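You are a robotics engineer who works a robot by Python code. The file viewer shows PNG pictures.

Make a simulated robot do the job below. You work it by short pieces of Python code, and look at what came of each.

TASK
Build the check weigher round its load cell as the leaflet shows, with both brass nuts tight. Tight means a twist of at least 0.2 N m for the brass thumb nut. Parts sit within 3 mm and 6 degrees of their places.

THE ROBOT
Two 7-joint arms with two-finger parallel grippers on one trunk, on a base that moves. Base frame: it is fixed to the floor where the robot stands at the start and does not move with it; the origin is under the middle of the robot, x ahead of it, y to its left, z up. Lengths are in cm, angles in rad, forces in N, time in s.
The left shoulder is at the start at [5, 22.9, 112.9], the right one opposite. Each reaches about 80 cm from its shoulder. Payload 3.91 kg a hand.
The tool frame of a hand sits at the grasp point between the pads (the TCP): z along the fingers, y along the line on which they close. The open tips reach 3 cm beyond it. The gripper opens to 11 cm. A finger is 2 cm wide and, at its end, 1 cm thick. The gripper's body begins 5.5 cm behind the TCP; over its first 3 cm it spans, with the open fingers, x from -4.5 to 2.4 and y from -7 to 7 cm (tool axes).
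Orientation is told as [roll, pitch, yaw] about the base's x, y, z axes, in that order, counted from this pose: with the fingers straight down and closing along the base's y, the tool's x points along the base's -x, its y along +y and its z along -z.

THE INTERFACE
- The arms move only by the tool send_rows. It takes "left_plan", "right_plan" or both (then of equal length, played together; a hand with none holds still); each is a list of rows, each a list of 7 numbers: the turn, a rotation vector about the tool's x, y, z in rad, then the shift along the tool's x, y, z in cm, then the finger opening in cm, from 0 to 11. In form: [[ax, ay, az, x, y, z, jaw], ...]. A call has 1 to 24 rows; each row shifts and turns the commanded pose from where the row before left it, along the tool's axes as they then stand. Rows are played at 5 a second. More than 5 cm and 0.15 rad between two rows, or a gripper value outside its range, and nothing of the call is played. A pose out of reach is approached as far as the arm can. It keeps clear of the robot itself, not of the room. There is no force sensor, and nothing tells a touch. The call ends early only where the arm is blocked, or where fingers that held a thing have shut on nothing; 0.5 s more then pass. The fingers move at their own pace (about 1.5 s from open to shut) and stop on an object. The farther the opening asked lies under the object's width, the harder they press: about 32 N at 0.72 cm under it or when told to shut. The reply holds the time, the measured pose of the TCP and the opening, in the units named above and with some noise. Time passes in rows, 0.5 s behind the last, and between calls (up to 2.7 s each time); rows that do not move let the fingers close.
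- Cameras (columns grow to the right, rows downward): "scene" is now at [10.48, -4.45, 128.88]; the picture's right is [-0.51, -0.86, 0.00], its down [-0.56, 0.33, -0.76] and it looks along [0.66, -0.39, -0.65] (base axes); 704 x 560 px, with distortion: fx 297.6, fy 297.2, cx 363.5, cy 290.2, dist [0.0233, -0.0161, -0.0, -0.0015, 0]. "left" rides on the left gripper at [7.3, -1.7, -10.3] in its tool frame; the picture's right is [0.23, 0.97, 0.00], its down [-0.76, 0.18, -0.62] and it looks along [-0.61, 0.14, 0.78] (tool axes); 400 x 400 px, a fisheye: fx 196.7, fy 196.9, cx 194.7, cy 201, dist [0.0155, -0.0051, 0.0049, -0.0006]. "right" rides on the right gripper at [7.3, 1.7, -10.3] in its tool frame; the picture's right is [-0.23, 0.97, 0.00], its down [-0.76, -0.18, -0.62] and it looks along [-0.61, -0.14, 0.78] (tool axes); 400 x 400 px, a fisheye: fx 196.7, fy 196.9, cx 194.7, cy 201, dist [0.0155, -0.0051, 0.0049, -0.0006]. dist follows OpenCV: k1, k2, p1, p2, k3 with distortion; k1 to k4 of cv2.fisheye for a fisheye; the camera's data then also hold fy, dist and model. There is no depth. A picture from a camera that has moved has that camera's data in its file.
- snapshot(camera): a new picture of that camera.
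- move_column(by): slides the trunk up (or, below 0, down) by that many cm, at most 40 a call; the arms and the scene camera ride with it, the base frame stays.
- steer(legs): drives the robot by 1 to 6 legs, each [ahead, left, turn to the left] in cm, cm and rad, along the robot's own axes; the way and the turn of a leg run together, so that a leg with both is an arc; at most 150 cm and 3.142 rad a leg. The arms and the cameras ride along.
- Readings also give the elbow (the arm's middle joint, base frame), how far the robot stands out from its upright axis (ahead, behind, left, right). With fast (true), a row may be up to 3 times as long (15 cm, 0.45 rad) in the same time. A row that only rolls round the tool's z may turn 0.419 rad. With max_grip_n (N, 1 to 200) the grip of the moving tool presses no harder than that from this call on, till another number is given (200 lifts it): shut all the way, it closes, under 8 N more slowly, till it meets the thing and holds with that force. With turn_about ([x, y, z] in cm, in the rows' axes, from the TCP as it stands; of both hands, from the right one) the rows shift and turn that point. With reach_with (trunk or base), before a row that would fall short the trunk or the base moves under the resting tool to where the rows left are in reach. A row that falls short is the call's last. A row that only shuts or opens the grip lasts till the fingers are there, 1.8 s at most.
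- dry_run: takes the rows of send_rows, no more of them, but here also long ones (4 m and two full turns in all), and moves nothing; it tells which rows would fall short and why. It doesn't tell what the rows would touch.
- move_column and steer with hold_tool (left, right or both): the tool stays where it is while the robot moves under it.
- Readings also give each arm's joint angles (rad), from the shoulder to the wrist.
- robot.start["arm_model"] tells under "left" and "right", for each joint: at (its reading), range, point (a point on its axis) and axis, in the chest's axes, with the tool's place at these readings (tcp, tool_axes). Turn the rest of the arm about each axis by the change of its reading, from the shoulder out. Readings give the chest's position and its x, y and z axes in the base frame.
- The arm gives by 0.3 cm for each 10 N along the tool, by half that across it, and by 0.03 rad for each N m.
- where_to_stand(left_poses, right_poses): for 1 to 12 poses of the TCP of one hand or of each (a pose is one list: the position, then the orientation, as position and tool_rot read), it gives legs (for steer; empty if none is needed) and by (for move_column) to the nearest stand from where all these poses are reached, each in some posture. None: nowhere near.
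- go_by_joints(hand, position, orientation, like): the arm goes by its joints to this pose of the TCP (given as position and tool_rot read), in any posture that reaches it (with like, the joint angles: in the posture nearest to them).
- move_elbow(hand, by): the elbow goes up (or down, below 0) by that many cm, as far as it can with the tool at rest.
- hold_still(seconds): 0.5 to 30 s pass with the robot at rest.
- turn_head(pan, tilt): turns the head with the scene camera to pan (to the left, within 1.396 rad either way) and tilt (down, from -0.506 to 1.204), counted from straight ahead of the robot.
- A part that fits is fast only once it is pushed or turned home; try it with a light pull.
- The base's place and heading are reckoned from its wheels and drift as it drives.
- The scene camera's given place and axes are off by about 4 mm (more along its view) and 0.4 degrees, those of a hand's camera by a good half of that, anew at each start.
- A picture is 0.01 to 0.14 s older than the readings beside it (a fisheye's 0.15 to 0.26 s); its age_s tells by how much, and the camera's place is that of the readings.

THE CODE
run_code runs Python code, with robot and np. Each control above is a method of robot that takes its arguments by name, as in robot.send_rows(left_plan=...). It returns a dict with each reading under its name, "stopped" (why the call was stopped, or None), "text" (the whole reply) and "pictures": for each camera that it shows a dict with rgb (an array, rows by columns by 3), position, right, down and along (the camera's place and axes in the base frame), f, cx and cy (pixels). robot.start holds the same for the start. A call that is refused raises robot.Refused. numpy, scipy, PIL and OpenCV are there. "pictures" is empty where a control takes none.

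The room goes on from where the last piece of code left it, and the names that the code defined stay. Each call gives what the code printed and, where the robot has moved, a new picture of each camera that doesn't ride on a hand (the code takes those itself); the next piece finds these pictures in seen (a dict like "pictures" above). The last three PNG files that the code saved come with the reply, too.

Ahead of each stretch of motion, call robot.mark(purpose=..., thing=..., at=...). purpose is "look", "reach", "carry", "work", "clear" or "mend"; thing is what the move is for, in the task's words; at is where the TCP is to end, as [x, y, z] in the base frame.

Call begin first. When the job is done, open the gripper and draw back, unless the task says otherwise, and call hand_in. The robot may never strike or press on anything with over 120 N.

Request:
begin()

```text
The code runs in /workdir/runs/start0.
time: 0.0
left_position: [41.61, -1.34, 113.53]
left_tool_rot: [0.002, 0.0, 0.002]
left_width: 11.0
left_joint angles: [2.056, 0.185, -1.56, 1.456, -1.105, 1.717, -1.831]
left_elbow: [32.4, 26.61, 127.38]
right_position: [30.24, -37.29, 106.35]
right_tool_rot: [-0.001, -0.001, 0.001]
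right_width: 11.01
right_joint angles: [0.892, 1.484, -0.389, 2.185, -1.311, 2.009, -2.416]
right_elbow: [8.61, -53.87, 112.34]
trunk travel left (down, up): [-34.9, 15.4]
robot x, y, heading: [-0.08, 0.47, -0.001]
stands out: [46.2, 29.5, 32.2, 60.2]
chest position: [0.01, 0.03, 112.84]
chest axes: [[1.0, 0.0, 0.0], [0.0, 1.0, 0.0], [0.0, 0.0, 1.0]]
head pan, tilt: [-0.532, 0.703]
at 0 s; pictures: scene
```

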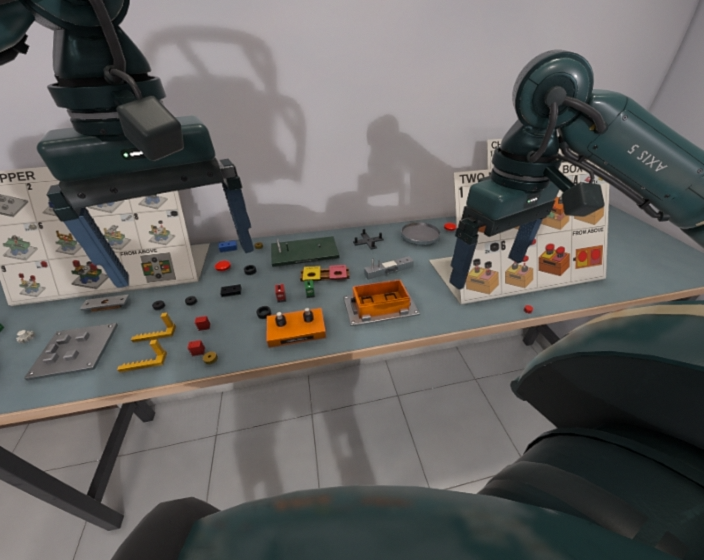

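```python
from PIL import Image
import cv2, json
print(robot.start.keys())
print({k:v for k,v in robot.start.items() if k not in('pictures','text')})
def save(p,name,scale=2,crop=None):
    im=Image.fromarray(p['rgb'] if isinstance(p,dict) else p)
    if crop: im=im.crop(crop)
    im=im.resize((int(im.width*scale),int(im.height*scale)),Image.LANCZOS); im.save(name)
P={}
for c in ['scene','left','right']:
    r=robot.snapshot(camera=c)
    p=r['pictures'][c]; P[c]=p
    print({k:v for k,v in p.items() if k!='rgb'})
    save(p,c+'.png',2)
```

```text
dict_keys(['stopped', 'text', 'time', 'left_position', 'left_tool_rot', 'left_width', 'left_joint angles', 'left_elbow', 'right_position', 'right_tool_rot', 'right_width', 'right_joint angles', 'right_elbow', 'trunk travel left (down, up)', 'robot x, y, heading', 'stands out', 'chest position', 'chest axes', 'head pan, tilt', 'pictures', 'arm_model'])
{'stopped': None, 'time': 0.0, 'left_position': [41.61, -1.34, 113.53], 'left_tool_rot': [0.002, 0.0, 0.002], 'left_width': 11.0, 'left_joint angles': [2.056, 0.185, -1.56, 1.456, -1.105, 1.717, -1.831], 'left_elbow': [32.4, 26.61, 127.38], 'right_position': [30.24, -37.29, 106.35], 'right_tool_rot': [-0.001, -0.001, 0.001], 'right_width': 11.01, 'right_joint angles': [0.892, 1.484, -0.389, 2.185, -1.311, 2.009, -2.416], 'right_elbow': [8.61, -53.87, 112.34], 'trunk travel left (down, up)': [-34.9, 15.4], 'robot x, y, heading': [-0.08, 0.47, -0.001], 'stands out': [46.2, 29.5, 32.2, 60.2], 'chest position': [0.01, 0.03, 112.84], 'chest axes': [[1.0, 0.0, 0.0], [0.0, 1.0, 0.0], [0.0, 0.0, 1.0]], 'head pan, tilt': [-0.532, 0.703], 'arm_model': {'left': {'at': [2.0567, 0.18448, -1.56015, 1.45508, -1.10427, 1.71793, -1.83155], 'range': [[-1.15192, 2.96706], [-0.40143, 2.56563], [-2.56563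, 2.56563], [0.03491, 2.51327], [-2.86234, 2.86234], [-2.00713, 2.00713], [-3.00197, 3.00197]], 'point': [[5.0, 16.46, 0.0], [5.0, 22.9, 0.0], [13.08, 24.61, 4.27], [32.26, 26.62, 14.42], [36.41, 18.04, 16.73], [41.65, -1.45, 19.74], [41.65, -1.45, 14.24]], 'axis': [[0.0, -1.0, 0.0], [-0.4671, 0.0, 0.8842], [-0.8692, -0.1834, -0.4591], [0.4688, -0.0104, -0.8833], [-0.2565, 0.9552, -0.1474], [0.9658, 0.2594, 0.0003], [-0.0005, 0.0007, 1.0]], 'slides': [False, False, False, False, False, False, False], 'tcp': [41.65, -1.46, 0.74], 'tool_axes': [[-1.0, -0.0016, -0.0005], [-0.0016, 1.0, -0.0007], [0.0005, -0.0007, -1.0]]}, 'right': {'at': [0.89117, 1.48388, -0.38973, 2.1855, -1.31057, 2.00957, -2.41484], 'range': [[-1.15192, 2.96706], [-0.40143, 2.56563], [-2.56563, 2.56563], [0.03491, 2.51327], [-2.86234, 2.86234], [-2.00713, 2.00713], [-3.00197, 3.00197]], 'point': [[5.0, -16.46, 0.0], [5.0, -22.9, 0.0], [5.63, -32.16, -0.51], [8.85, -53.72, -0.73], [16.46, -49.53, 3.82], [30.26, -37.26, 12.48], [30.26, -37.26, 6.98]], 'axis': [[0.0, -1.0, 0.0], [-0.6285, 0.0, -0.7778], [0.0675, -0.9962, -0.0546], [-0.4779, -0.0803, 0.8748], [0.6765, 0.6015, 0.4248], [-0.6644, 0.7474, -0.0001], [0.0001, 0.0, -1.0]], 'slides': [False, False, False, False, False, False, False], 'tcp': [30.26, -37.26, -6.52], 'tool_axes': [[-1.0, 0.0001, -0.0001], [0.0001, 1.0, 0.0], [0.0001, 0.0, -1.0]]}}}
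{'position': array([ 10.48,  -4.45, 128.88]), 'right': array([-0.5078, -0.8615,  0.    ]), 'down': array([-0.5575,  0.3286, -0.7624]), 'along': array([ 0.6568, -0.3871, -0.6471]), 'f': 297.6, 'cx': 363.5, 'cy': 290.2, 'fy': 297.2, 'dist': array([ 0.0233, -0.0161, -0.    , -0.0015,  0.    ]), 'model': 'radial', 'age_s': 0.094}
{'position': array([ 34.41,  -3.24, 123.92]), 'right': array([-0.2279,  0.9737, -0.0023]), 'down': array([0.7617, 0.1797, 0.6225]), 'along': array([ 0.6065,  0.1401, -0.7826]), 'f': 196.7, 'cx': 194.7, 'cy': 201.0, 'fy': 196.9, 'dist': array([ 0.0155, -0.0051,  0.0049, -0.0006]), 'model': 'fisheye', 'age_s': 0.227}
{'position': array([ 23.11, -35.5 , 116.61]), 'right': array([ 0.2276,  0.9737, -0.0022]), 'down': array([ 0.7614, -0.1766,  0.6237]), 'along': array([ 0.607 , -0.1437, -0.7817]), 'f': 196.7, 'cx': 194.7, 'cy': 201.0, 'fy': 196.9, 'dist': array([ 0.0155, -0.0051,  0.0049, -0.0006]), 'model': 'fisheye', 'age_s': 0.183}
at 0 s; pictures: scene.png, left.png, right.png
```

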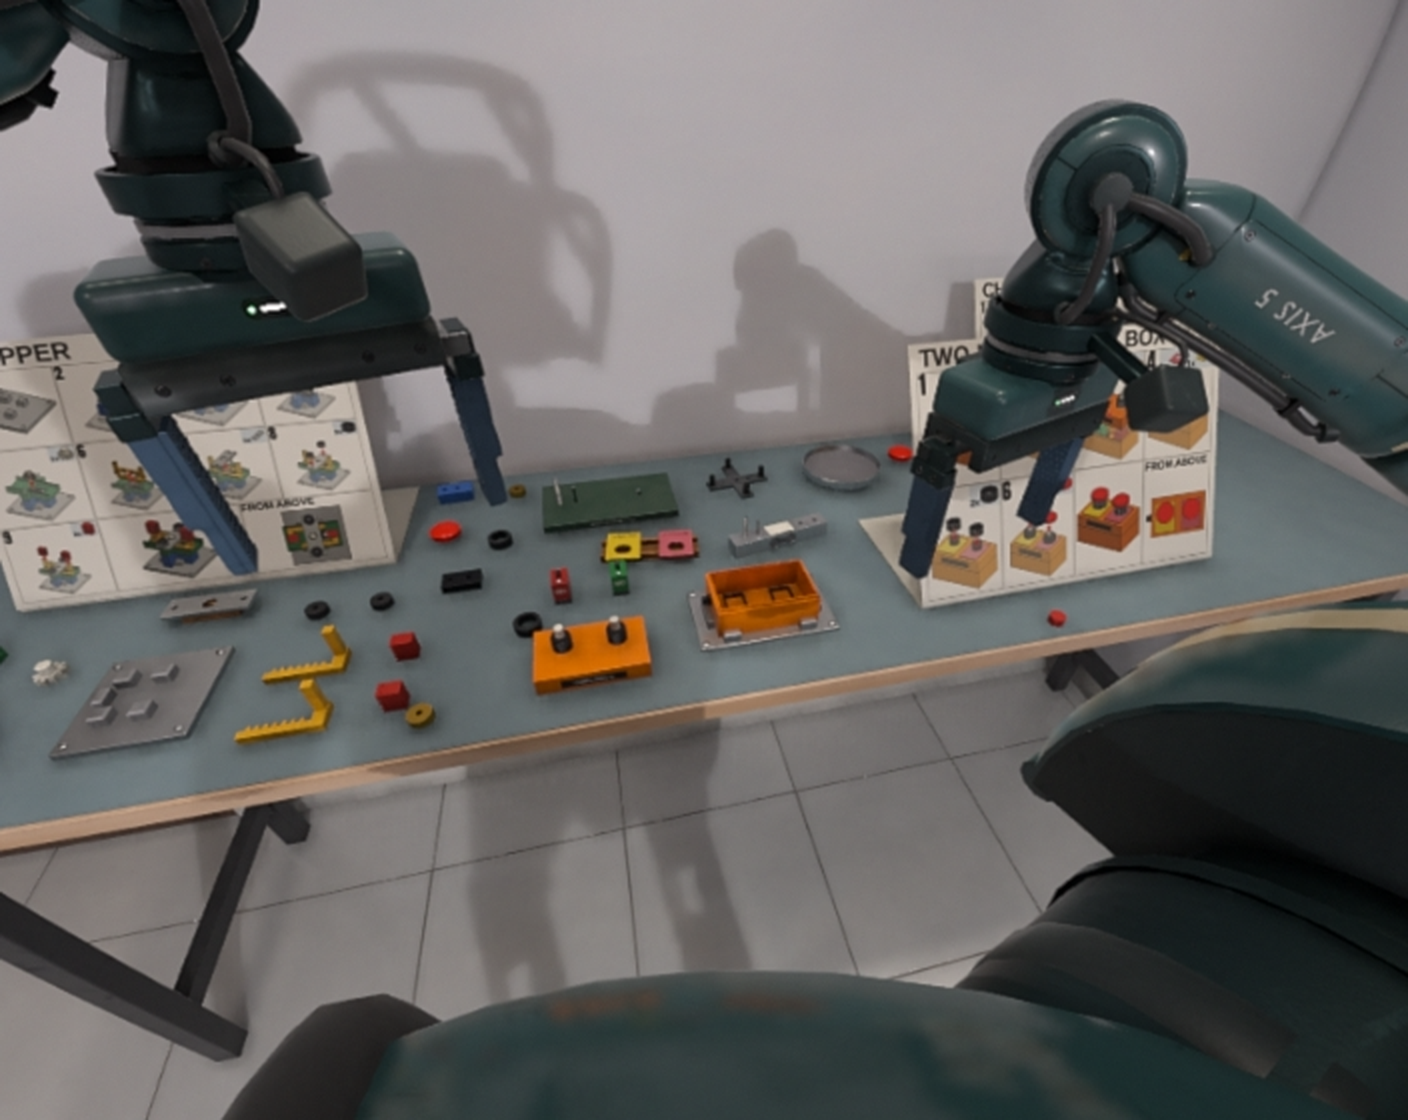

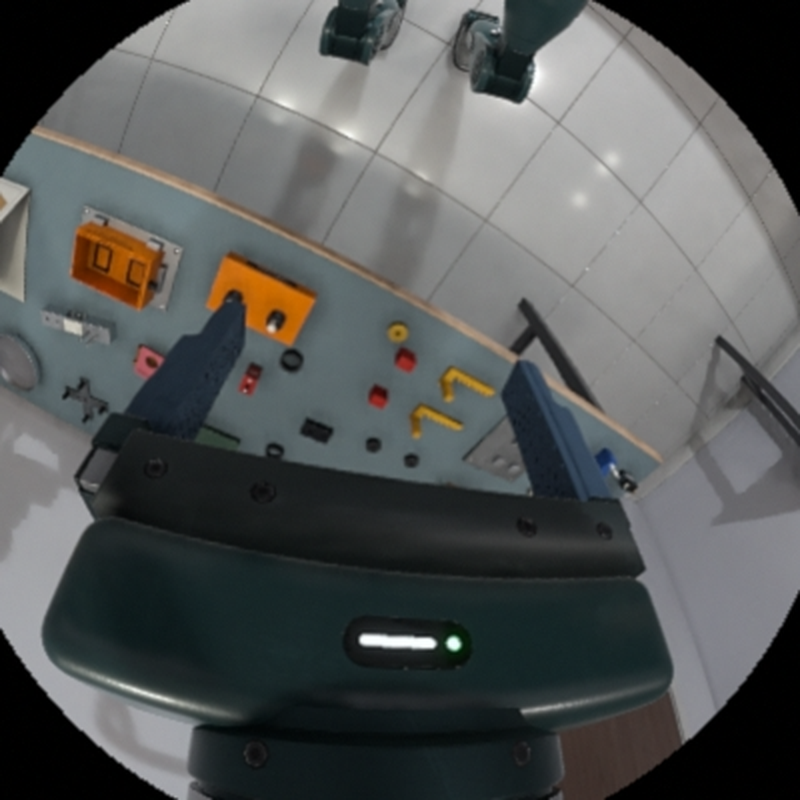

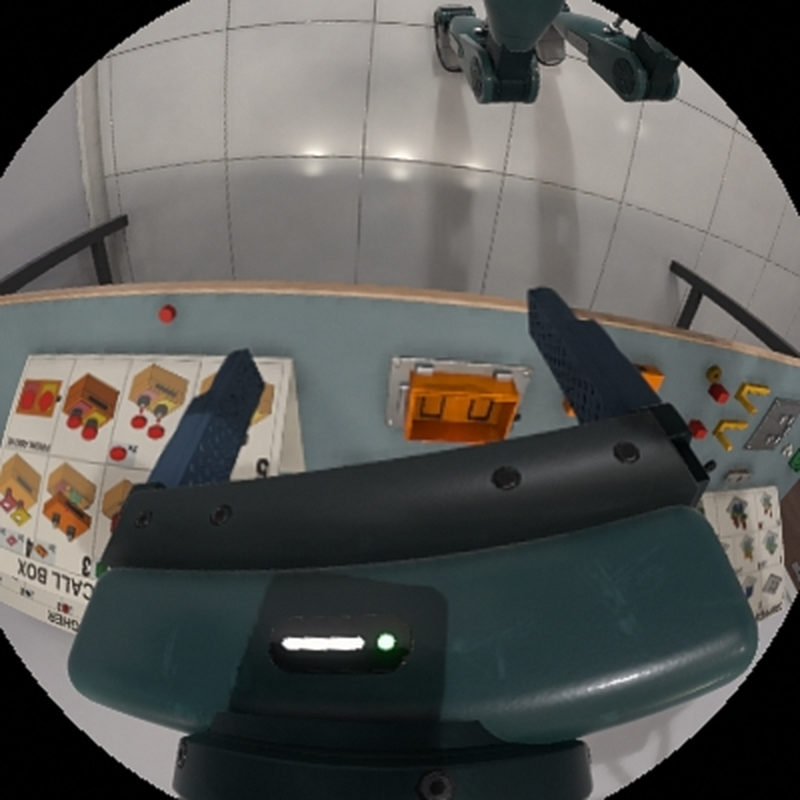

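```python
from scipy.spatial.transform import Rotation as Rot
def KD(p):
    return np.array([[p['f'],0,p['cx']],[0,p.get('fy',p['f']),p['cy']],[0,0,1.]]), np.array(p['dist'],float)
def camR(p):
    R=np.array([p['right'],p['down'],p['along']],float).T
    u,s,vt=np.linalg.svd(R); return u@vt
def ray(p,uv):
    K,D=KD(p); a=np.array(uv,float).reshape(-1,1,2)
    if p['model']=='fisheye':
        out=[]
        for u,v in a.reshape(-1,2):
            x=(u-K[0,2])/K[0,0]; y=(v-K[1,2])/K[1,1]; td=np.hypot(x,y); t=td
            for i in range(20):
                t=td/(1+D[0]*t**2+D[1]*t**4+D[2]*t**6+D[3]*t**8)
            s=np.sin(t)/max(td,1e-9); out.append([x*s,y*s,np.cos(t)])
        d=np.array(out)
    else:
        n=cv2.undistortPoints(a,K,D).reshape(-1,2); d=np.c_[n,np.ones(len(n))]
    d=d@camR(p).T; d/=np.linalg.norm(d,axis=1)[:,None]
    return d[0] if np.ndim(uv)==1 else d
def proj(p,X):
    K,D=KD(p); X=np.array(X,float); one=X.ndim==1
    c=(X.reshape(-1,3)-p['position'])@camR(p)
    if p['model']=='fisheye':
        r=np.hypot(c[:,0],c[:,1]); t=np.arctan2(r,c[:,2]); td=t*(1+D[0]*t**2+D[1]*t**4+D[2]*t**6+D[3]*t**8)
        s=td/np.maximum(r,1e-9); uv=np.c_[c[:,0]*s*K[0,0]+K[0,2],c[:,1]*s*K[1,1]+K[1,2]]
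    else:
        uv=cv2.projectPoints(c.reshape(-1,1,3),np.zeros(3),np.zeros(3),K,D)[0].reshape(-1,2)
    return uv[0] if one else uv
def onz(p,uv,z):
    d=ray(p,uv); o=np.array(p['position'])
    if d.ndim==1: return o+d*(z-o[2])/d[2]
    return o+d*((z-o[2])/d[:,2])[:,None]
def tri(obs):
    A=np.zeros((3,3));b=np.zeros(3)
    for p,uv in obs:
        d=ray(p,uv);M=np.eye(3)-np.outer(d,d);A+=M;b+=M@p['position']
    X=np.linalg.solve(A,b)
    return X,[np.round(proj(p,X)-np.array(uv),1) for p,uv in obs]
np.set_printoptions(precision=2,suppress=True,linewidth=150)
S,L,R_=P['scene'],P['left'],P['right']
print('nut',tri([(S,(210,357)),(L,(199,166))]))
print('red',tri([(S,(528.5,308.5)),(R_,(83.5,156.5))]))
print('blackring',tri([(S,(264,312)),(L,(146,180))]))
print('plate corner',tri([(S,(418,313.5)),(R_,(196.5,178.5)),(L,(42,103))]))
save(S,'a.png',5,(200,200,470,370))
save(S,'b.png',5,(420,120,640,330))
```

```text
nut (array([56.5 ,  2.92, 81.41]), [array([ 0.1, -0. ]), array([0., 0.])])
red (array([ 33.45, -62.36,  81.43]), [array([2.3, 0.7]), array([1.7, 1.4])])
blackring (array([63.44, -9.57, 81.47]), [array([-0.1,  0.1]), array([-0.1,  0. ])])
plate corner (array([ 45.9 , -40.36,  80.27]), [array([1.7, 0.6]), array([0.6, 2.1]), array([ 1. , -0.6])])
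at 0 s; pictures: a.png, b.png
```

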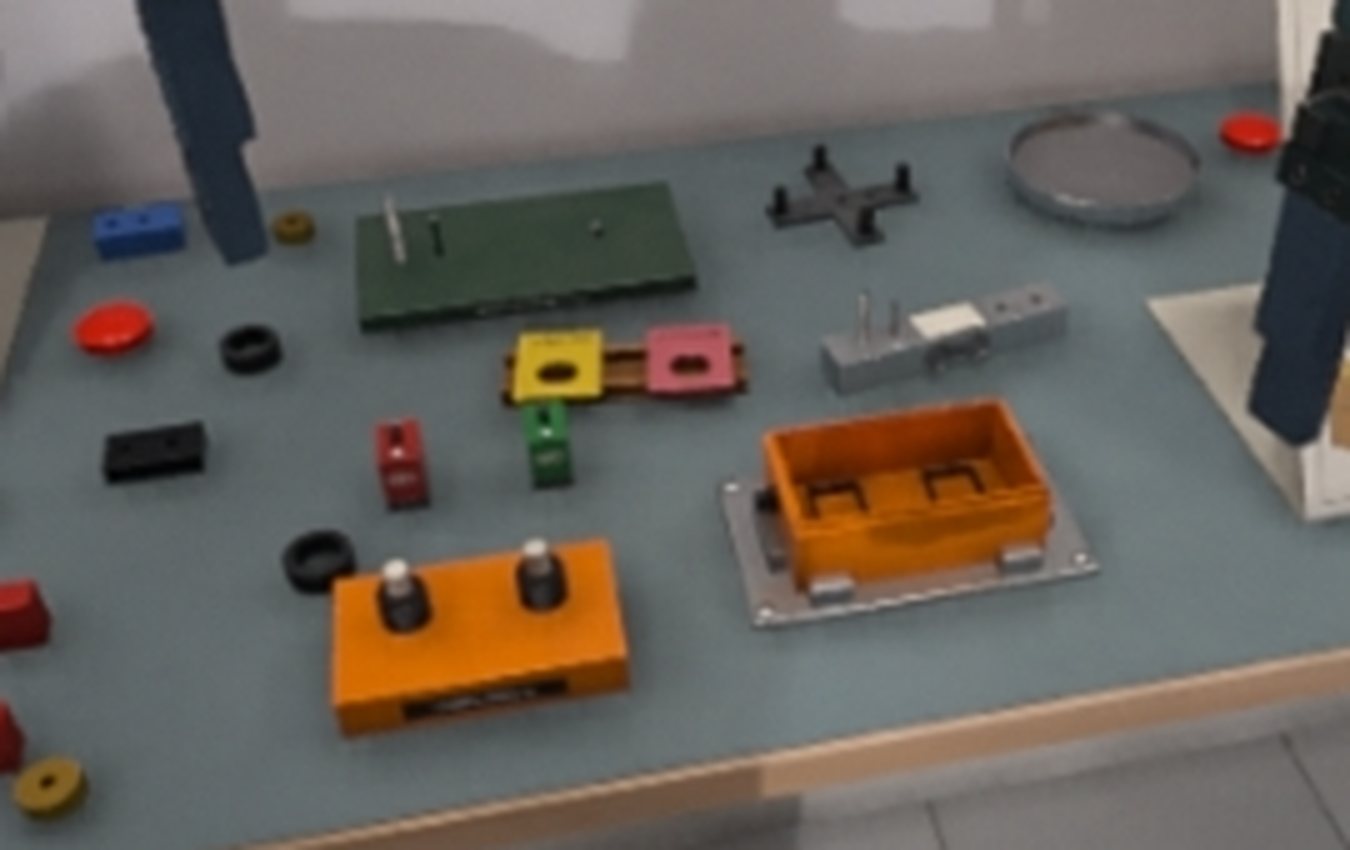

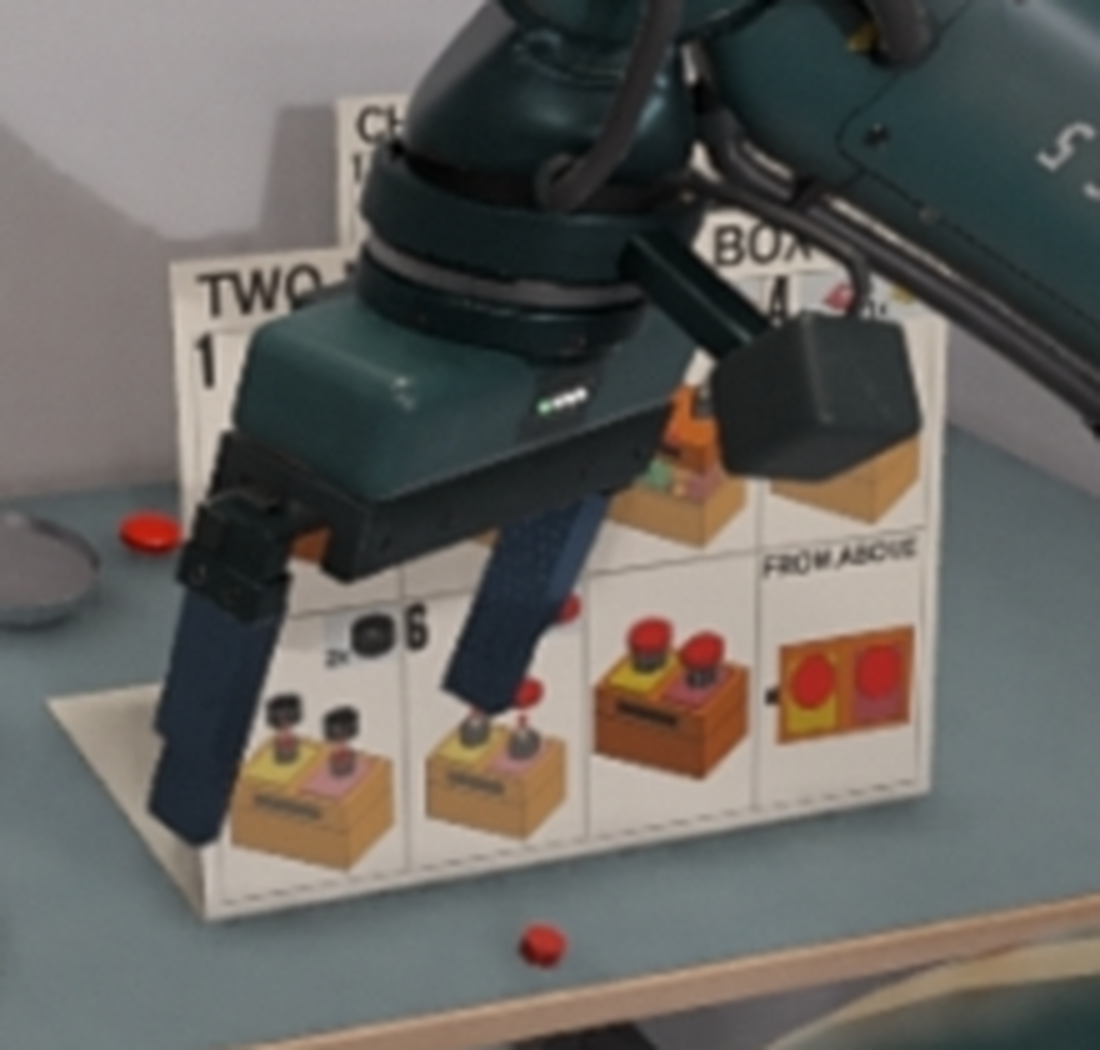

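```python
ZT=80.2
pts={'front L':(0,415),'front M':(350,349),'front R':(700,287),'back L':(210,243),'back R':(450,218),'backcorner':(609,205),
'green FL':(272,266),'green FR':(339,258),'green BL':(271.5,245),'green BR':(334,238),'blue':(228,248),'nut1':(258.6,246.5),'nut2':(210,359),
'black':(231,292),'cell':(389,271),'spider':(368.5,242),'pan':(420.5,236),'call FL':(461.5,303.5),'call FR':(606,279),'call BL':(430,260),'redknob':(528.5,310),'redcap':(450,228),'redcap2':(223,267),
'grip FR':(198,281),'grip BR':(210,244),'grip FL':(9,306)}
for k,v in pts.items(): print(k,onz(S,v,ZT))
a=onz(S,pts['front L'],ZT);b=onz(S,pts['front R'],ZT);d=a-b;print(np.arctan2(d[1],d[0])-np.pi/2)
def topdown(p,x0,x1,y0,y1,z,res=0.1,yaw=0,org=(0,0)):
    xs=np.arange(x1,x0,-res); ys=np.arange(y1,y0,-res)
    X,Y=np.meshgrid(xs,ys,indexing='ij')
    c,s=np.cos(yaw),np.sin(yaw)
    W=np.stack([org[0]+c*X-s*Y,org[1]+s*X+c*Y,np.full_like(X,z)],-1).reshape(-1,3)
    uv=proj(p,W).reshape(len(xs),len(ys),2).astype(np.float32)
    return cv2.remap(p['rgb'],uv[...,0],uv[...,1],cv2.INTER_CUBIC)
save(topdown(S,0,130,-120,70,ZT,0.15),'a.png',1)
```

```text
front L [62.91 35.97 80.2 ]
front M [ 45.24 -21.73  80.2 ]
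front R [  17.16 -108.56   80.2 ]
back L [103.3   -4.27  80.2 ]
back R [ 78.35 -79.93  80.2 ]
backcorner [  55.63 -139.01   80.2 ]
green FL [ 81.82 -16.92  80.2 ]
green FR [ 75.92 -34.79  80.2 ]
green BL [ 92.68 -20.17  80.2 ]
green BR [ 86.8  -38.54  80.2 ]
blue [97.57 -8.4  80.2 ]
nut1 [ 93.81 -16.54  80.2 ]
nut2 [57.15  3.19 80.2 ]
black [76.08 -4.74 80.2 ]
cell [ 63.35 -43.71  80.2 ]
spider [ 79.16 -46.75  80.2 ]
pan [ 73.81 -63.06  80.2 ]
call FL [ 43.7  -51.32  80.2 ]
call FR [ 31.4  -90.87  80.2 ]
call BL [ 61.75 -56.82  80.2 ]
redknob [ 34.14 -63.16  80.2 ]
redcap [ 72.93 -74.88  80.2 ]
redcap2 [88.16 -5.16 80.2 ]
grip FR [84.95  1.64 80.2 ]
grip BR [102.69  -4.17  80.2 ]
grip FL [97.46 41.58 80.2 ]
-0.3065608432545561
at 0 s; pictures: a.png
```

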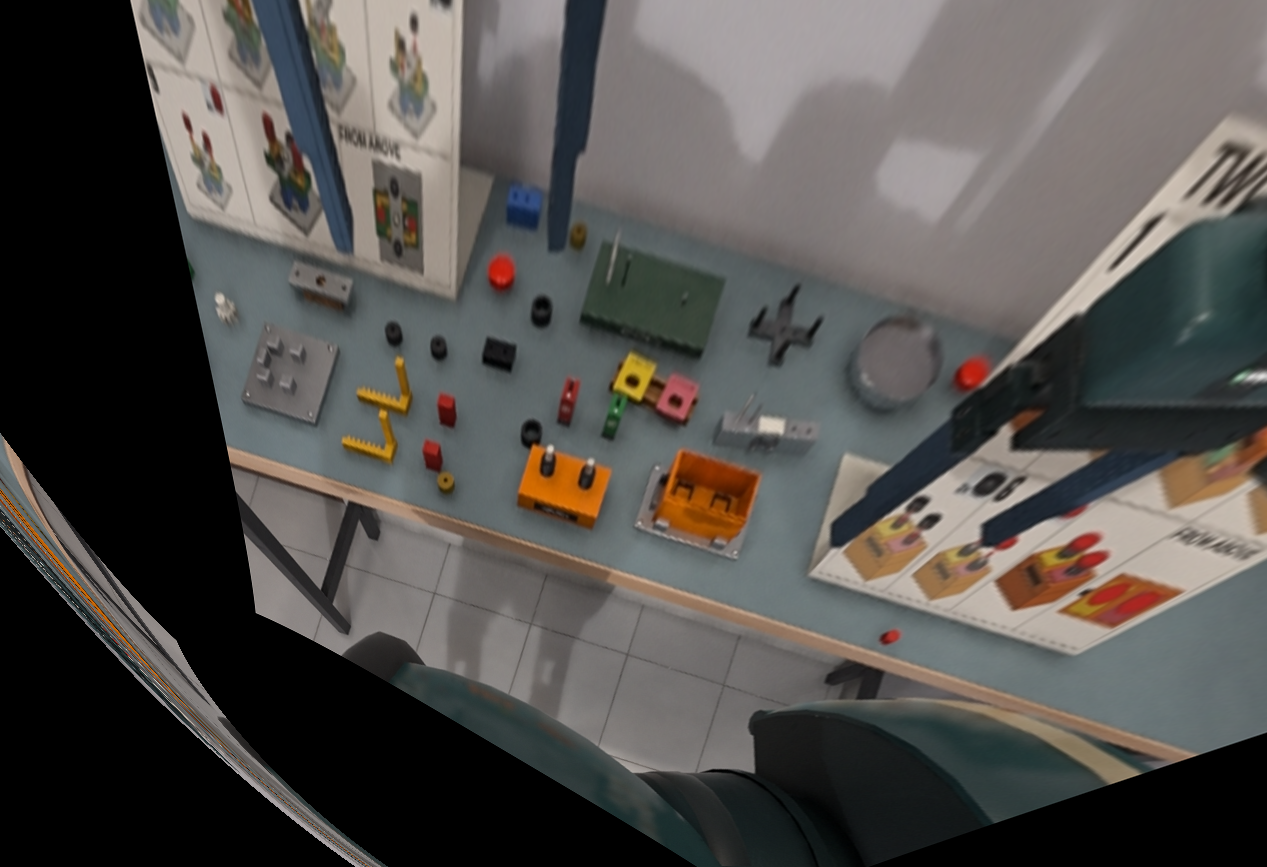

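```python
YAW=-0.3066
Rt=Rot.from_euler('z',YAW).as_matrix()
def T2B(p): return np.array(p,float)@Rt.T
def B2T(p): return np.array(p,float)@Rt
def onplane(p,uv,ax,val):
    d=B2T(ray(p,uv));o=B2T(p['position']);return o+d*(val-o[ax])/d[ax]
print('call top L',onplane(S,(454,172),1,-35.7),'top R',onplane(S,(609.5,182),1,-77.1))
tl=onplane(S,(454,172),1,-35.7)
print('weigher top L',onplane(S,(487.5,139.5),2,tl[2]))
print('grip top', onplane(S,(40,168),2,tl[2]))
for k,v in pts.items(): print(k,B2T(onz(S,v,ZT)))
def pose(u,v,z,yaw=0,pitch=0,roll=0): return list(map(float,T2B([u,v,z])))+[roll,pitch,YAW+yaw]
r=robot.where_to_stand(left_poses=[pose(95.5,21.5,83),pose(94.4,12.6,83),pose(88,6,90),pose(74,18.5,83)],right_poses=[pose(88,-3,90),pose(73.6,-22.5,83),pose(89.6,-20.6,83),pose(89.4,-37.8,83)])
print(r)
r=robot.where_to_stand(left_poses=[pose(88,6,90)])
print(r)
```

```text
call top L [ 72.46 -35.7  106.07] top R [ 69.67 -77.1  101.36]
weigher top L [ 95.35 -57.35 106.07]
grip top [ 95.82  54.76 106.07]
front L [49.12 53.28 80.2 ]
front M [49.68 -7.06 80.2 ]
front R [ 49.12 -98.32  80.2 ]
back L [99.77 27.11 80.2 ]
back R [ 98.82 -52.56  80.2 ]
backcorner [  94.99 -115.74   80.2 ]
green FL [83.11  8.57 80.2 ]
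green FR [ 82.88 -10.25  80.2 ]
green BL [94.45  8.74 80.2 ]
green BR [ 94.38 -10.55  80.2 ]
blue [95.56 21.44 80.2 ]
nut1 [94.42 12.54 80.2 ]
nut2 [53.52 20.3  80.2 ]
black [73.96 18.45 80.2 ]
cell [ 73.59 -22.55  80.2 ]
spider [ 89.58 -20.67  80.2 ]
pan [ 89.4  -37.85  80.2 ]
call FL [ 57.15 -35.74  80.2 ]
call FR [ 57.36 -77.16  80.2 ]
call BL [ 76.02 -35.54  80.2 ]
redknob [ 51.61 -49.91  80.2 ]
redcap [ 92.13 -49.38  80.2 ]
redcap2 [85.61 21.69 80.2 ]
grip FR [80.49 27.2  80.2 ]
grip BR [99.15 27.02 80.2 ]
grip FL [80.37 69.06 80.2 ]
{'stopped': None, 'text': 'legs: None\nby: None', 'legs': None, 'by': None, 'pictures': {}}
{'stopped': None, 'text': 'legs: [[30.0, -22.5, 0.0], [0.0, 0.0, -0.262]]\nby: 0.0', 'legs': [[30.0, -22.5, 0.0], [0.0, 0.0, -0.262]], 'by': 0.0, 'pictures': {}}
at 0 s; pictures: scene
```

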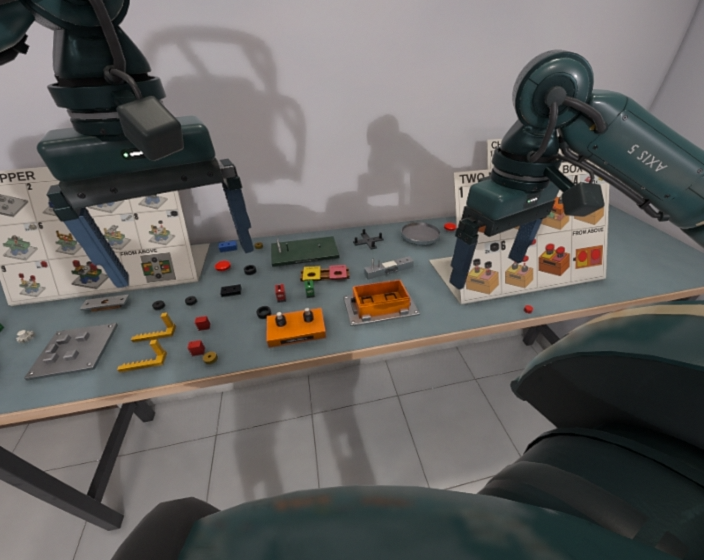

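```python
from scipy.optimize import least_squares
AM=robot.start['arm_model']
def fk(hand,q,allp=False):
    m=AM[hand];R=np.eye(3);t=np.zeros(3);ps=[]
    for i in range(7):
        p=np.array(m['point'][i]);a=np.array(m['axis'][i]);a=a/np.linalg.norm(a)
        ps.append(R@p+t)
        Ri=Rot.from_rotvec(a*(q[i]-m['at'][i])).as_matrix()
        t=t+R@(p-Ri@p);R=R@Ri
    pos=R@np.array(m['tcp'])+t; Ro=R@np.array(m['tool_axes']).T
    return (pos,Ro,np.array(ps)) if allp else (pos,Ro)
R0=np.diag([-1.,1,-1])
def rpy2R(r): return Rot.from_euler('xyz',r).as_matrix()@R0
def R2rpy(R): return Rot.from_matrix(R@R0.T).as_euler('xyz')
def ik(hand,pos,R,q0,w=0.02):
    rg=np.array(AM[hand]['range']);q0=np.clip(q0,rg[:,0]+1e-3,rg[:,1]-1e-3)
    def f(q):
        p,Rq=fk(hand,q);return np.r_[p-pos,20*Rot.from_matrix(R.T@Rq).as_rotvec(),w*(q-q0)]
    s=least_squares(f,q0,bounds=(rg[:,0],rg[:,1]));return s.x,np.linalg.norm(s.fun[:6])
pp=np.array(AM['left']['point']);print(np.linalg.norm(pp[3]-pp[1]),np.linalg.norm(pp[5]-pp[3]))
def wts(**k):
    r=robot.where_to_stand(**k)
    if r['legs']: 
        return r['legs'],r['by'],B2T(r['legs'][0][:2]+[0])
    return r['text']
print(wts(left_poses=[pose(95.5,21.5,83)]))
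print(wts(left_poses=[pose(95.5,21.5,83,pitch=-0.45)]))
print(wts(left_poses=[pose(105,21.5,83)]))
print(wts(left_poses=[pose(91,21.5,83)]))
print(wts(right_poses=[pose(89.4,-37.8,83)]))
save(P['right'],'a.png',5,(200,0,360,70))
save(P['left'],'b.png',5,(140,0,300,70))
```

```text
31.062556237373638 30.073233946484706
([[30.0, 0.0, 0.0], [0.0, 0.0, -1.047]], -20.0, array([28.6 ,  9.05,  0.  ]))
([[30.0, -7.5, 0.0], [0.0, 0.0, -0.524]], 0.0, array([30.86,  1.9 ,  0.  ]))
([[37.5, 15.0, 0.0], [0.0, 0.0, -1.571]], -20.0, array([31.22, 25.62,  0.  ]))
([[22.5, -7.5, 0.0], [0.0, 0.0, -1.047]], -10.0, array([23.71, -0.36,  0.  ]))
([[22.5, -30.0, 0.0]], 0.0, array([ 30.51, -21.81,   0.  ]))
at 0 s; pictures: scene, a.png, b.png
```

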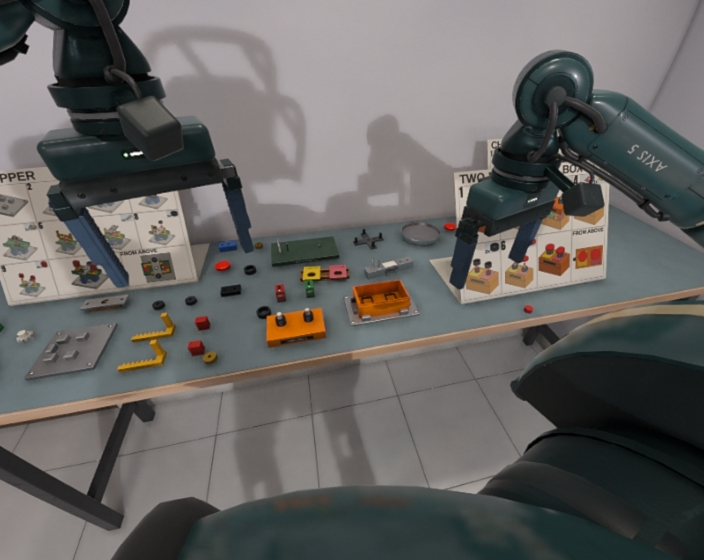

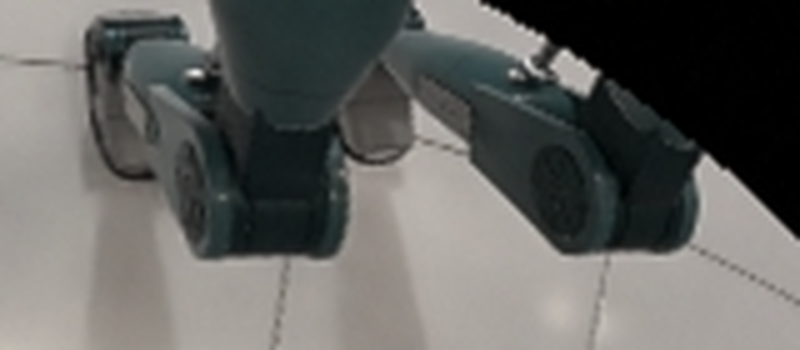

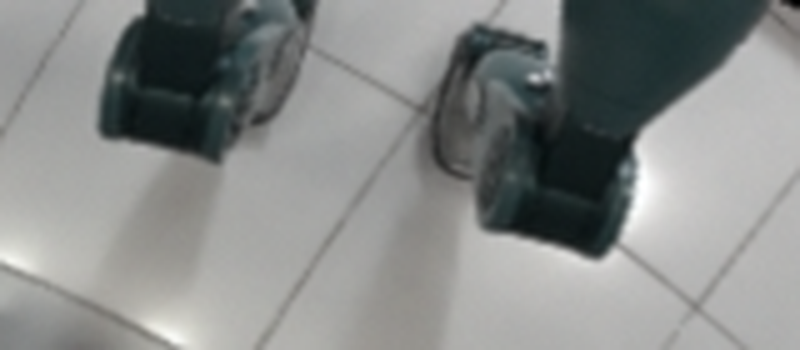

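```python
print('left foot',B2T(onz(S,(115,527),0)),B2T(onz(L,(262,150),0)))
print('left foot back',B2T(onz(S,(148,421),0)))
print('right foot',B2T(onz(R_,(63,109),0)), 'left',B2T(onz(R_,(336,132),0)))
print('knee',tri([(R_,(253,50)),(L,(172,31))]))
```

```text
left foot [55.5  76.34  0.  ] [55.2  74.62  0.  ]
left foot back [94.09 76.53  0.  ]
right foot [  55.04 -112.54    0.  ] left [55.35 75.07  0.  ]
knee (array([ 20.83, -14.71,  43.59]), [array([-0.3,  2.2]), array([ 1. , -1.9])])
at 0 s; pictures: none, as the robot has not moved
```

```python
def brief(r):
    print('stopped',r['stopped'],'t',r['time'],'base',r['robot x, y, heading'],'chestT',B2T(r['chest position']))
    for h in('left','right'):
        print(' ',h,'T',B2T(r[h+'_position']),'rot',np.round(np.array(r[h+'_tool_rot'])-[0,0,YAW],3).tolist(),'w',r[h+'_width'],'elbowT',B2T(r[h+'_elbow']),'q',r[h+'_joint angles'])
tgt=T2B([34,-4,0])[:2]-np.array([0,0.3]);th=YAW
A=np.array([[np.sin(th)/th,-(1-np.cos(th))/th],[(1-np.cos(th))/th,np.sin(th)/th]])
leg=np.linalg.solve(A,tgt);print(leg)
robot.mark(purpose='look',thing='check weigher leaflet and parts',at=T2B([64.2,-41.3,116.3]).tolist())
r=robot.move_column(by=10)
r=robot.steer(legs=[[float(leg[0]),float(leg[1]),th]]);print(r['text']);brief(r)
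r=robot.turn_head(pan=-0.15,tilt=0.95);brief(r);LAST=r
```

```text
[33.17 -9.48]
time: 4.3
left_position: [69.84, -28.3, 123.69]
left_tool_rot: [0.001, -0.001, -0.309]
left_width: 11.0
left_joint angles: [2.058, 0.185, -1.562, 1.456, -1.103, 1.716, -1.833]
left_elbow: [69.55, 1.48, 137.58]
right_position: [48.14, -58.9, 116.42]
right_tool_rot: [0.0, 0.0, -0.307]
right_width: 11.01
right_joint angles: [0.885, 1.484, -0.384, 2.187, -1.311, 2.009, -2.416]
right_elbow: [22.74, -67.98, 122.24]
trunk travel left (down, up): [-44.9, 5.4]
robot x, y, heading: [30.92, -14.42, -0.312]
stands out: [46.2, 29.5, 32.2, 60.2]
chest position: [30.69, -14.16, 122.81]
chest axes: [[0.9524, -0.3047, -0.0004], [0.3047, 0.9524, 0.0003], [0.0003, -0.0004, 1.0]]
head pan, tilt: [-0.532, 0.703]
stopped None t 4.3 base [30.92, -14.42, -0.312] chestT [ 33.53  -4.24 122.81]
  left T [ 75.12  -5.9  123.69] rot [0.001, -0.001, -0.002] w 11.0 elbowT [ 65.86  22.4  137.58] q [2.058, 0.185, -1.562, 1.456, -1.103, 1.716, -1.833]
  right T [ 63.67 -41.62 116.42] rot [0.0, 0.0, -0.0] w 11.01 elbowT [ 42.2  -57.95 122.24] q [0.885, 1.484, -0.384, 2.187, -1.311, 2.009, -2.416]
stopped None t 5.6 base [30.95, -14.44, -0.313] chestT [ 33.54  -4.22 122.81]
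  left T [ 75.13  -5.9  123.71] rot [0.001, -0.001, -0.002] w 11.0 elbowT [ 65.79  22.07 137.22] q [2.058, 0.185, -1.562, 1.456, -1.103, 1.716, -1.833]
  right T [ 63.67 -41.62 116.44] rot [-0.001, 0.0, -0.005] w 11.01 elbowT [ 42.32 -57.89 122.21] q [0.885, 1.484, -0.384, 2.187, -1.311, 2.009, -2.416]
at 6 s; pictures: scene
```

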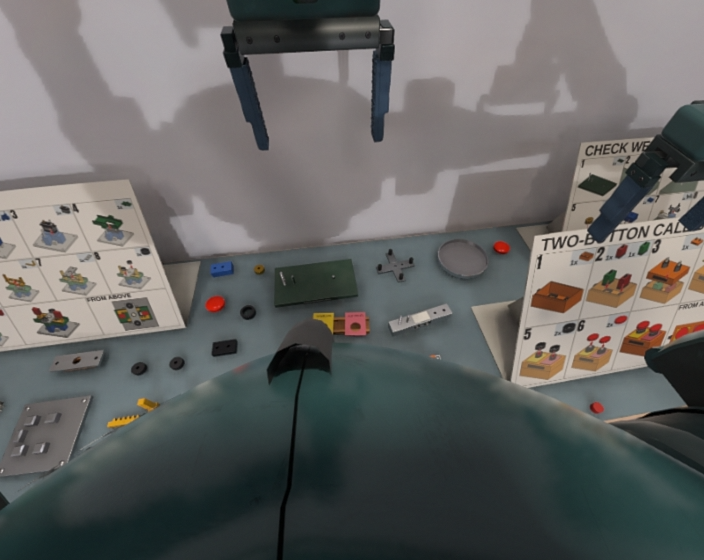

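```python
S2=seen['scene']
def snap(c,n=1):
    rs=[robot.snapshot(camera=c) for i in range(n)]
    ps=[r['pictures'][c] for r in rs]
    p=dict(ps[0])
    if n>1:
        p['rgb']=np.mean([q['rgb'].astype(float) for q in ps],0).round().astype(np.uint8)
        for k in('position','right','down','along'): p[k]=np.mean([q[k] for q in ps],0)
    p['r']=rs[-1]
    return p
S2=snap('scene',6); print(S2['r']['text']); print(S2['r'].keys())
def triT(o):
    X,e=tri(o);return B2T(X),e
print('call TL',triT([(S,(454,172)),(S2,(534.5,236))]))
print('weigher TL',triT([(S,(487.5,139.5)),(S2,(581,142))]))
print('call FL',triT([(S,(461.5,303.5)),(S2,(511,385))]))
print('grip TR',onplane(S2,(130,180),1,27.2))
save(S2,'a.png',5,(540,130,704,260))
save(S2,'b.png',5,(195,230,515,370))
L2=snap('left',4);save(L2,'c.png',2.5)
```

```text
taken
dict_keys(['stopped', 'text', 'taken', 'pictures'])
call TL (array([ 71.15, -34.78, 106.47]), [array([-0.9,  0.5]), array([ 1.5, -0.4])])
weigher TL (array([ 94.48, -56.6 , 106.19]), [array([-0.6,  0.5]), array([ 1.2, -0.6])])
call FL (array([ 57.99, -36.41,  79.31]), [array([ 0.1, -0. ]), array([-0.2,  0. ])])
grip TR [ 94.87  27.2  105.92]
at 6 s; pictures: a.png, b.png, c.png
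```

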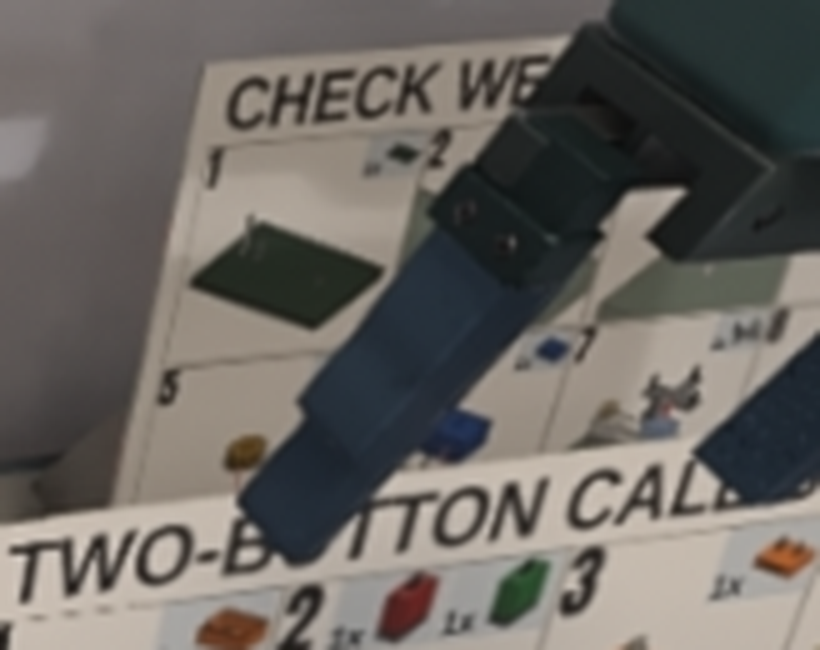

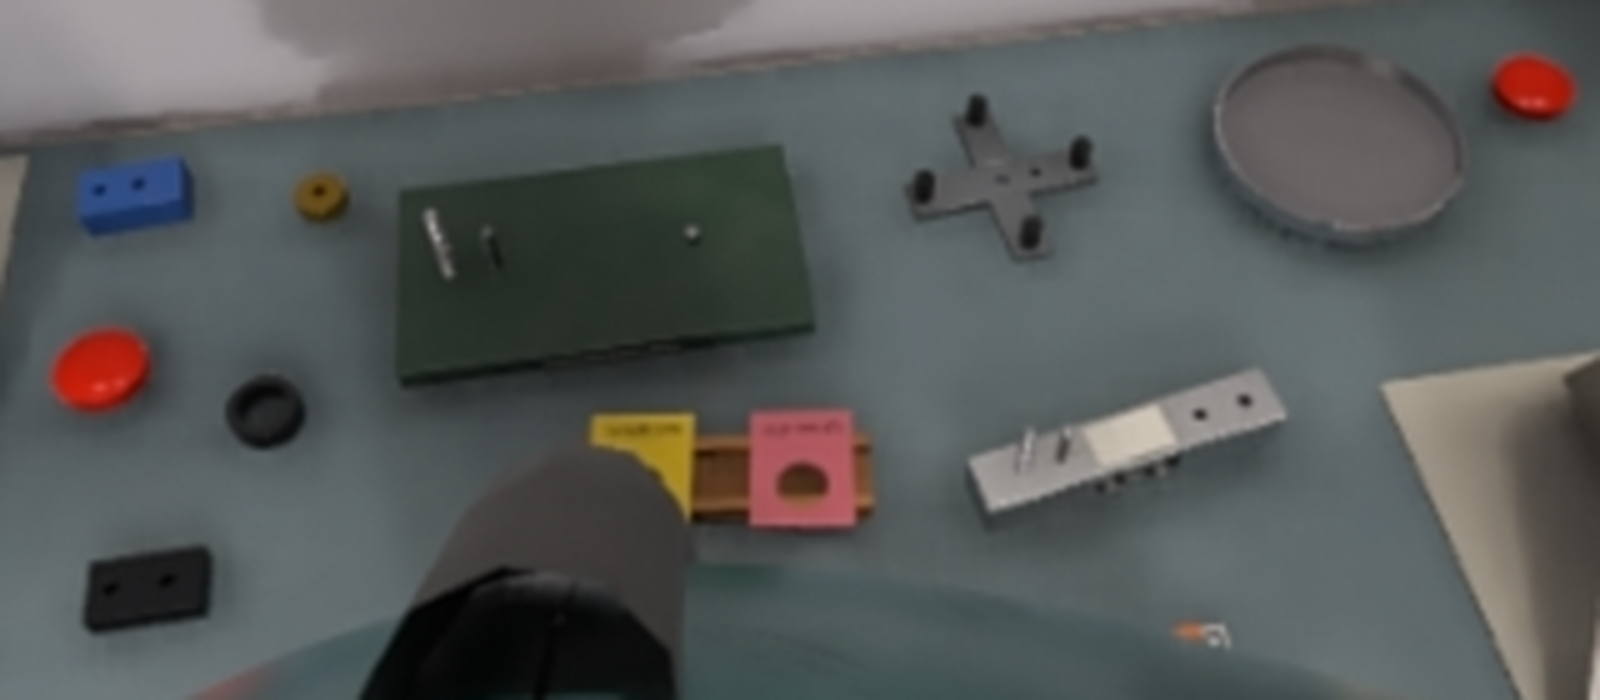

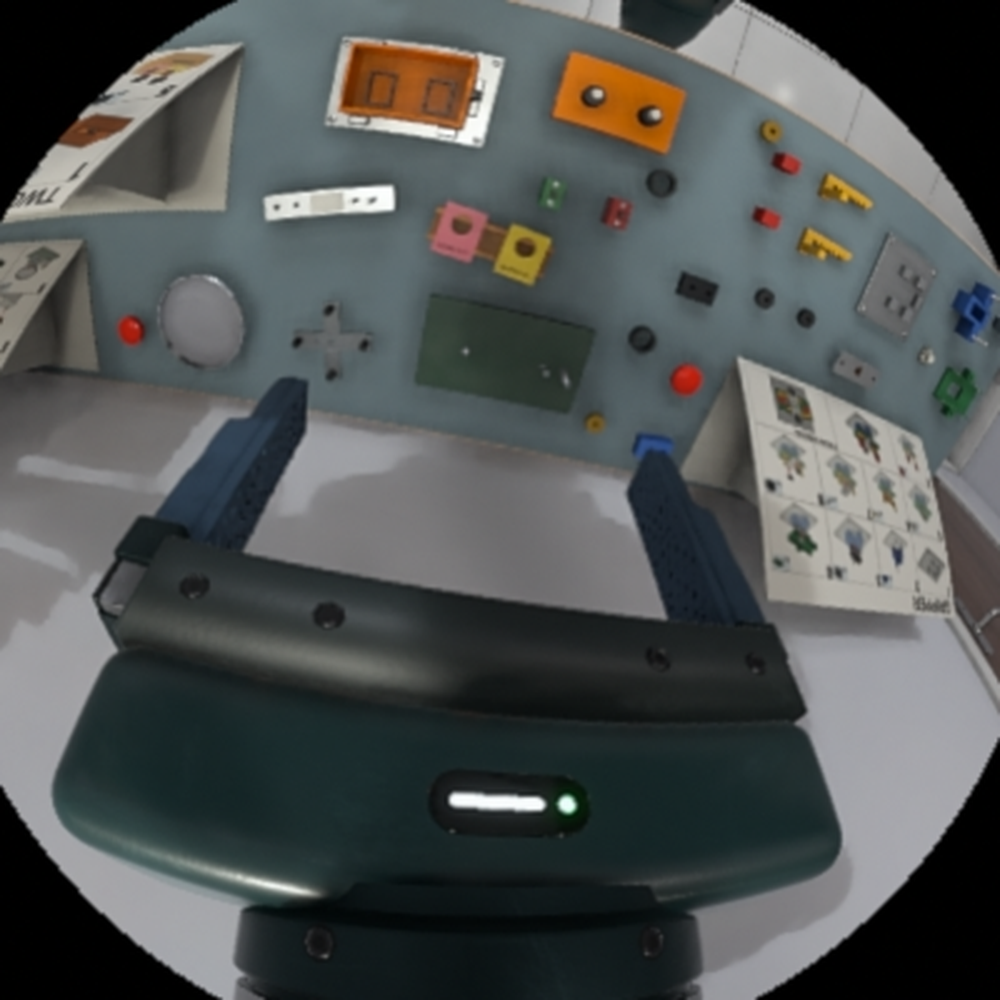

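```python
from scipy.spatial.transform import Slerp
def RT(yaw=0,pitch=0,roll=0):
    # tool orientation in table frame; pitch>0 : fingers point forward
    return Rot.from_euler('xyz',[roll,-pitch,yaw]).as_matrix()@R0
def cur(h,r=None):
    r=r or LAST
    return B2T(r[h+'_position']),Rt.T@rpy2R(r[h+'_tool_rot'])
CMD={h:list(cur(h))+[11.0] for h in('left','right')}
def path(h,wps,step=3.5,astep=0.11,n=None,start=None,smooth=True):
    # wps: list of (pos,R,jaw); returns list of poses
    p0,Ra,j0=start or CMD[h]
    ps=[np.array(p0,float)];Rs=[Ra];js=[j0]
    for w in wps:
        ps.append(np.array(w[0],float));Rs.append(Rs[-1] if len(w)<2 or w[1] is None else w[1]);js.append(js[-1] if len(w)<3 or w[2] is None else w[2])
    d=[max(np.linalg.norm(ps[i+1]-ps[i])/step,Rot.from_matrix(Rs[i].T@Rs[i+1]).magnitude()/astep,1e-3) for i in range(len(wps))]
    s=np.r_[0,np.cumsum(d)];N=n or max(1,int(np.ceil(s[-1]-1e-6)))
    ts=np.linspace(0,s[-1],N+1)[1:];sl=Slerp(s,Rot.from_matrix(np.array(Rs)));ps=np.array(ps)
    return [(np.array([np.interp(t,s,ps[:,k]) for k in range(3)]),sl(min(t,s[-1])).as_matrix(),float(np.interp(t,s,js))) for t in ts]
def rows(h,poses):
    p,R,_=CMD[h];out=[]
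    for q,Q,j in poses:
        out.append([float(x) for x in np.r_[Rot.from_matrix(R.T@Q).as_rotvec(),R.T@(q-p),j]]);p,R=q,Q
    return out
def play(left=None,right=None,quiet=False,**kw):
    global LAST
    pl={h:list(x) for h,x in(('left',left),('right',right)) if x}
    N=max(len(x) for x in pl.values())
    for h in pl: pl[h]+= [pl[h][-1]]*(N-len(pl[h]))
    for i in range(0,N,24):
        r=robot.send_rows(**{h+'_plan':rows(h,x[i:i+24]) for h,x in pl.items()},**kw);LAST=r
        for h,x in pl.items(): CMD[h]=list(x[i:i+24][-1])
        if r['stopped']:
            print('STOPPED',r['text'])
            for h in pl: CMD[h][:2]=cur(h)
            break
    for h in pl:
        p,R=cur(h)
        if not quiet: print(h,'at',p,'err',p-CMD[h][0],'rerr',np.round(Rot.from_matrix(R@CMD[h][1].T).as_rotvec(),3).tolist(),'w',r[h+'_width'],'elbow',B2T(r[h+'_elbow']),'q',r[h+'_joint angles'],'chest',B2T(r['chest position']))
    return r
def dry(left=None,right=None):
    r=robot.dry_run(**{h+'_plan':rows(h,x) for h,x in(('left',left),('right',right)) if x});print(r['text'])
def mark(purpose,thing,at): robot.mark(purpose=purpose,thing=thing,at=[float(x) for x in T2B(at)])
CAMOFF={'left':np.array([7.3,-1.7,-10.3]),'right':np.array([7.3,1.7,-10.3])}
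Rl=RT(yaw=-0.1,pitch=0.62);pl_=np.array([71.5,-70,114.5])-Rl@CAMOFF['right'];print(pl_)
look=path('right',[(pl_+[-6,6,4],RT(-0.08,0.5)),(pl_,Rl)])
print(len(look));dry(right=look)
for p,R,j in look: print(p+3*R[:,2])
```

```text
[ 83.2  -72.88 110.36]
11
right hand would fall short: row 6, 7, 8, 9, 10, 11 (row 6: joint 7 at its end (1 is at the shoulder); short by 2.2 cm and 0.035 rad; another posture of the arm reaches the last pose; with reach_with the robot looks for a place from which the rows are in reach)
[ 65.48 -44.68 113.19]
[ 67.29 -47.74 112.96]
[ 69.1  -50.79 112.74]
[ 70.91 -53.85 112.52]
[ 72.72 -56.91 112.32]
[ 74.52 -59.97 112.13]
[ 76.31 -63.04 111.95]
[ 78.11 -66.1  111.77]
[ 80.28 -68.58 110.73]
[ 82.61 -70.82 109.32]
[ 84.93 -73.06 107.92]
at 6 s; pictures: scene
```

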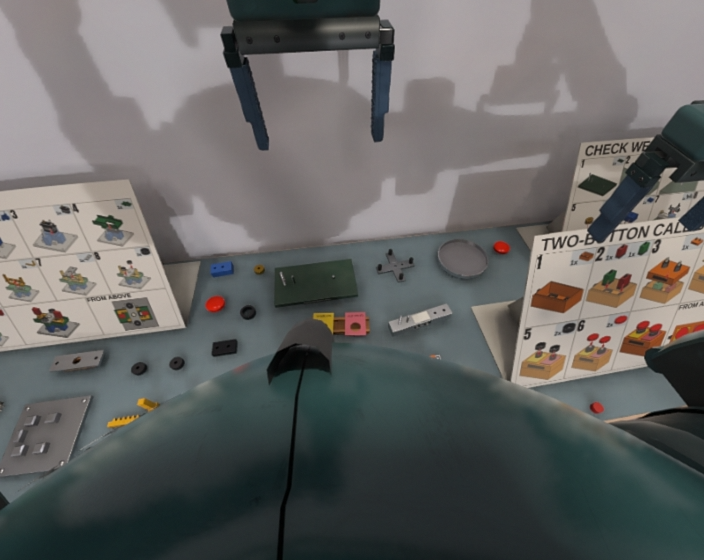

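```python
CAMR={'left':np.array([[0.23,0.97,0],[-0.76,0.18,-0.62],[-0.61,0.14,0.78]]).T,'right':np.array([[-0.23,0.97,0],[-0.76,-0.18,-0.62],[-0.61,-0.14,0.78]]).T}
def vcam(h,p,R):
    c=dict(P[h]);M=Rt@R@CAMR[h];c['position']=T2B(p+R@CAMOFF[h]);c['right'],c['down'],c['along']=M.T;return c
corn=T2B([[80.5,-57,80],[80.5,-98.5,80],[94.5,-98.5,106],[94.5,-57,106]])
for yaw,pit,cv in[(-0.45,0.62,-68),(-0.6,0.62,-68)]:
    Rl=RT(yaw=yaw,pitch=pit);pl_=np.array([73,cv,114])-Rl@CAMOFF['right'];print(pl_)
    look=path('right',[(pl_+[-5,6,4],RT(yaw*0.9,0.5)),(pl_,Rl)])
    print(len(look));dry(right=look);print(proj(vcam('right',pl_,Rl),corn))
```

```text
[ 83.   -74.72 109.86]
12
right hand would fall short: row 12 (row 12: joint 7 at its end (1 is at the shoulder); short by 1.8 cm and 0.017 rad; another posture of the arm reaches the last pose; with reach_with the robot looks for a place from which the rows are in reach)
[[259.29 -55.6 ]
 [ 77.73  91.72]
 [127.98 222.32]
 [385.99 132.12]]
[ 81.88 -76.14 109.86]
12
every row is in reach
[[259.59 -67.97]
 [ 98.36  95.7 ]
 [156.9  220.37]
 [411.56 116.41]]
at 6 s; pictures: scene
```

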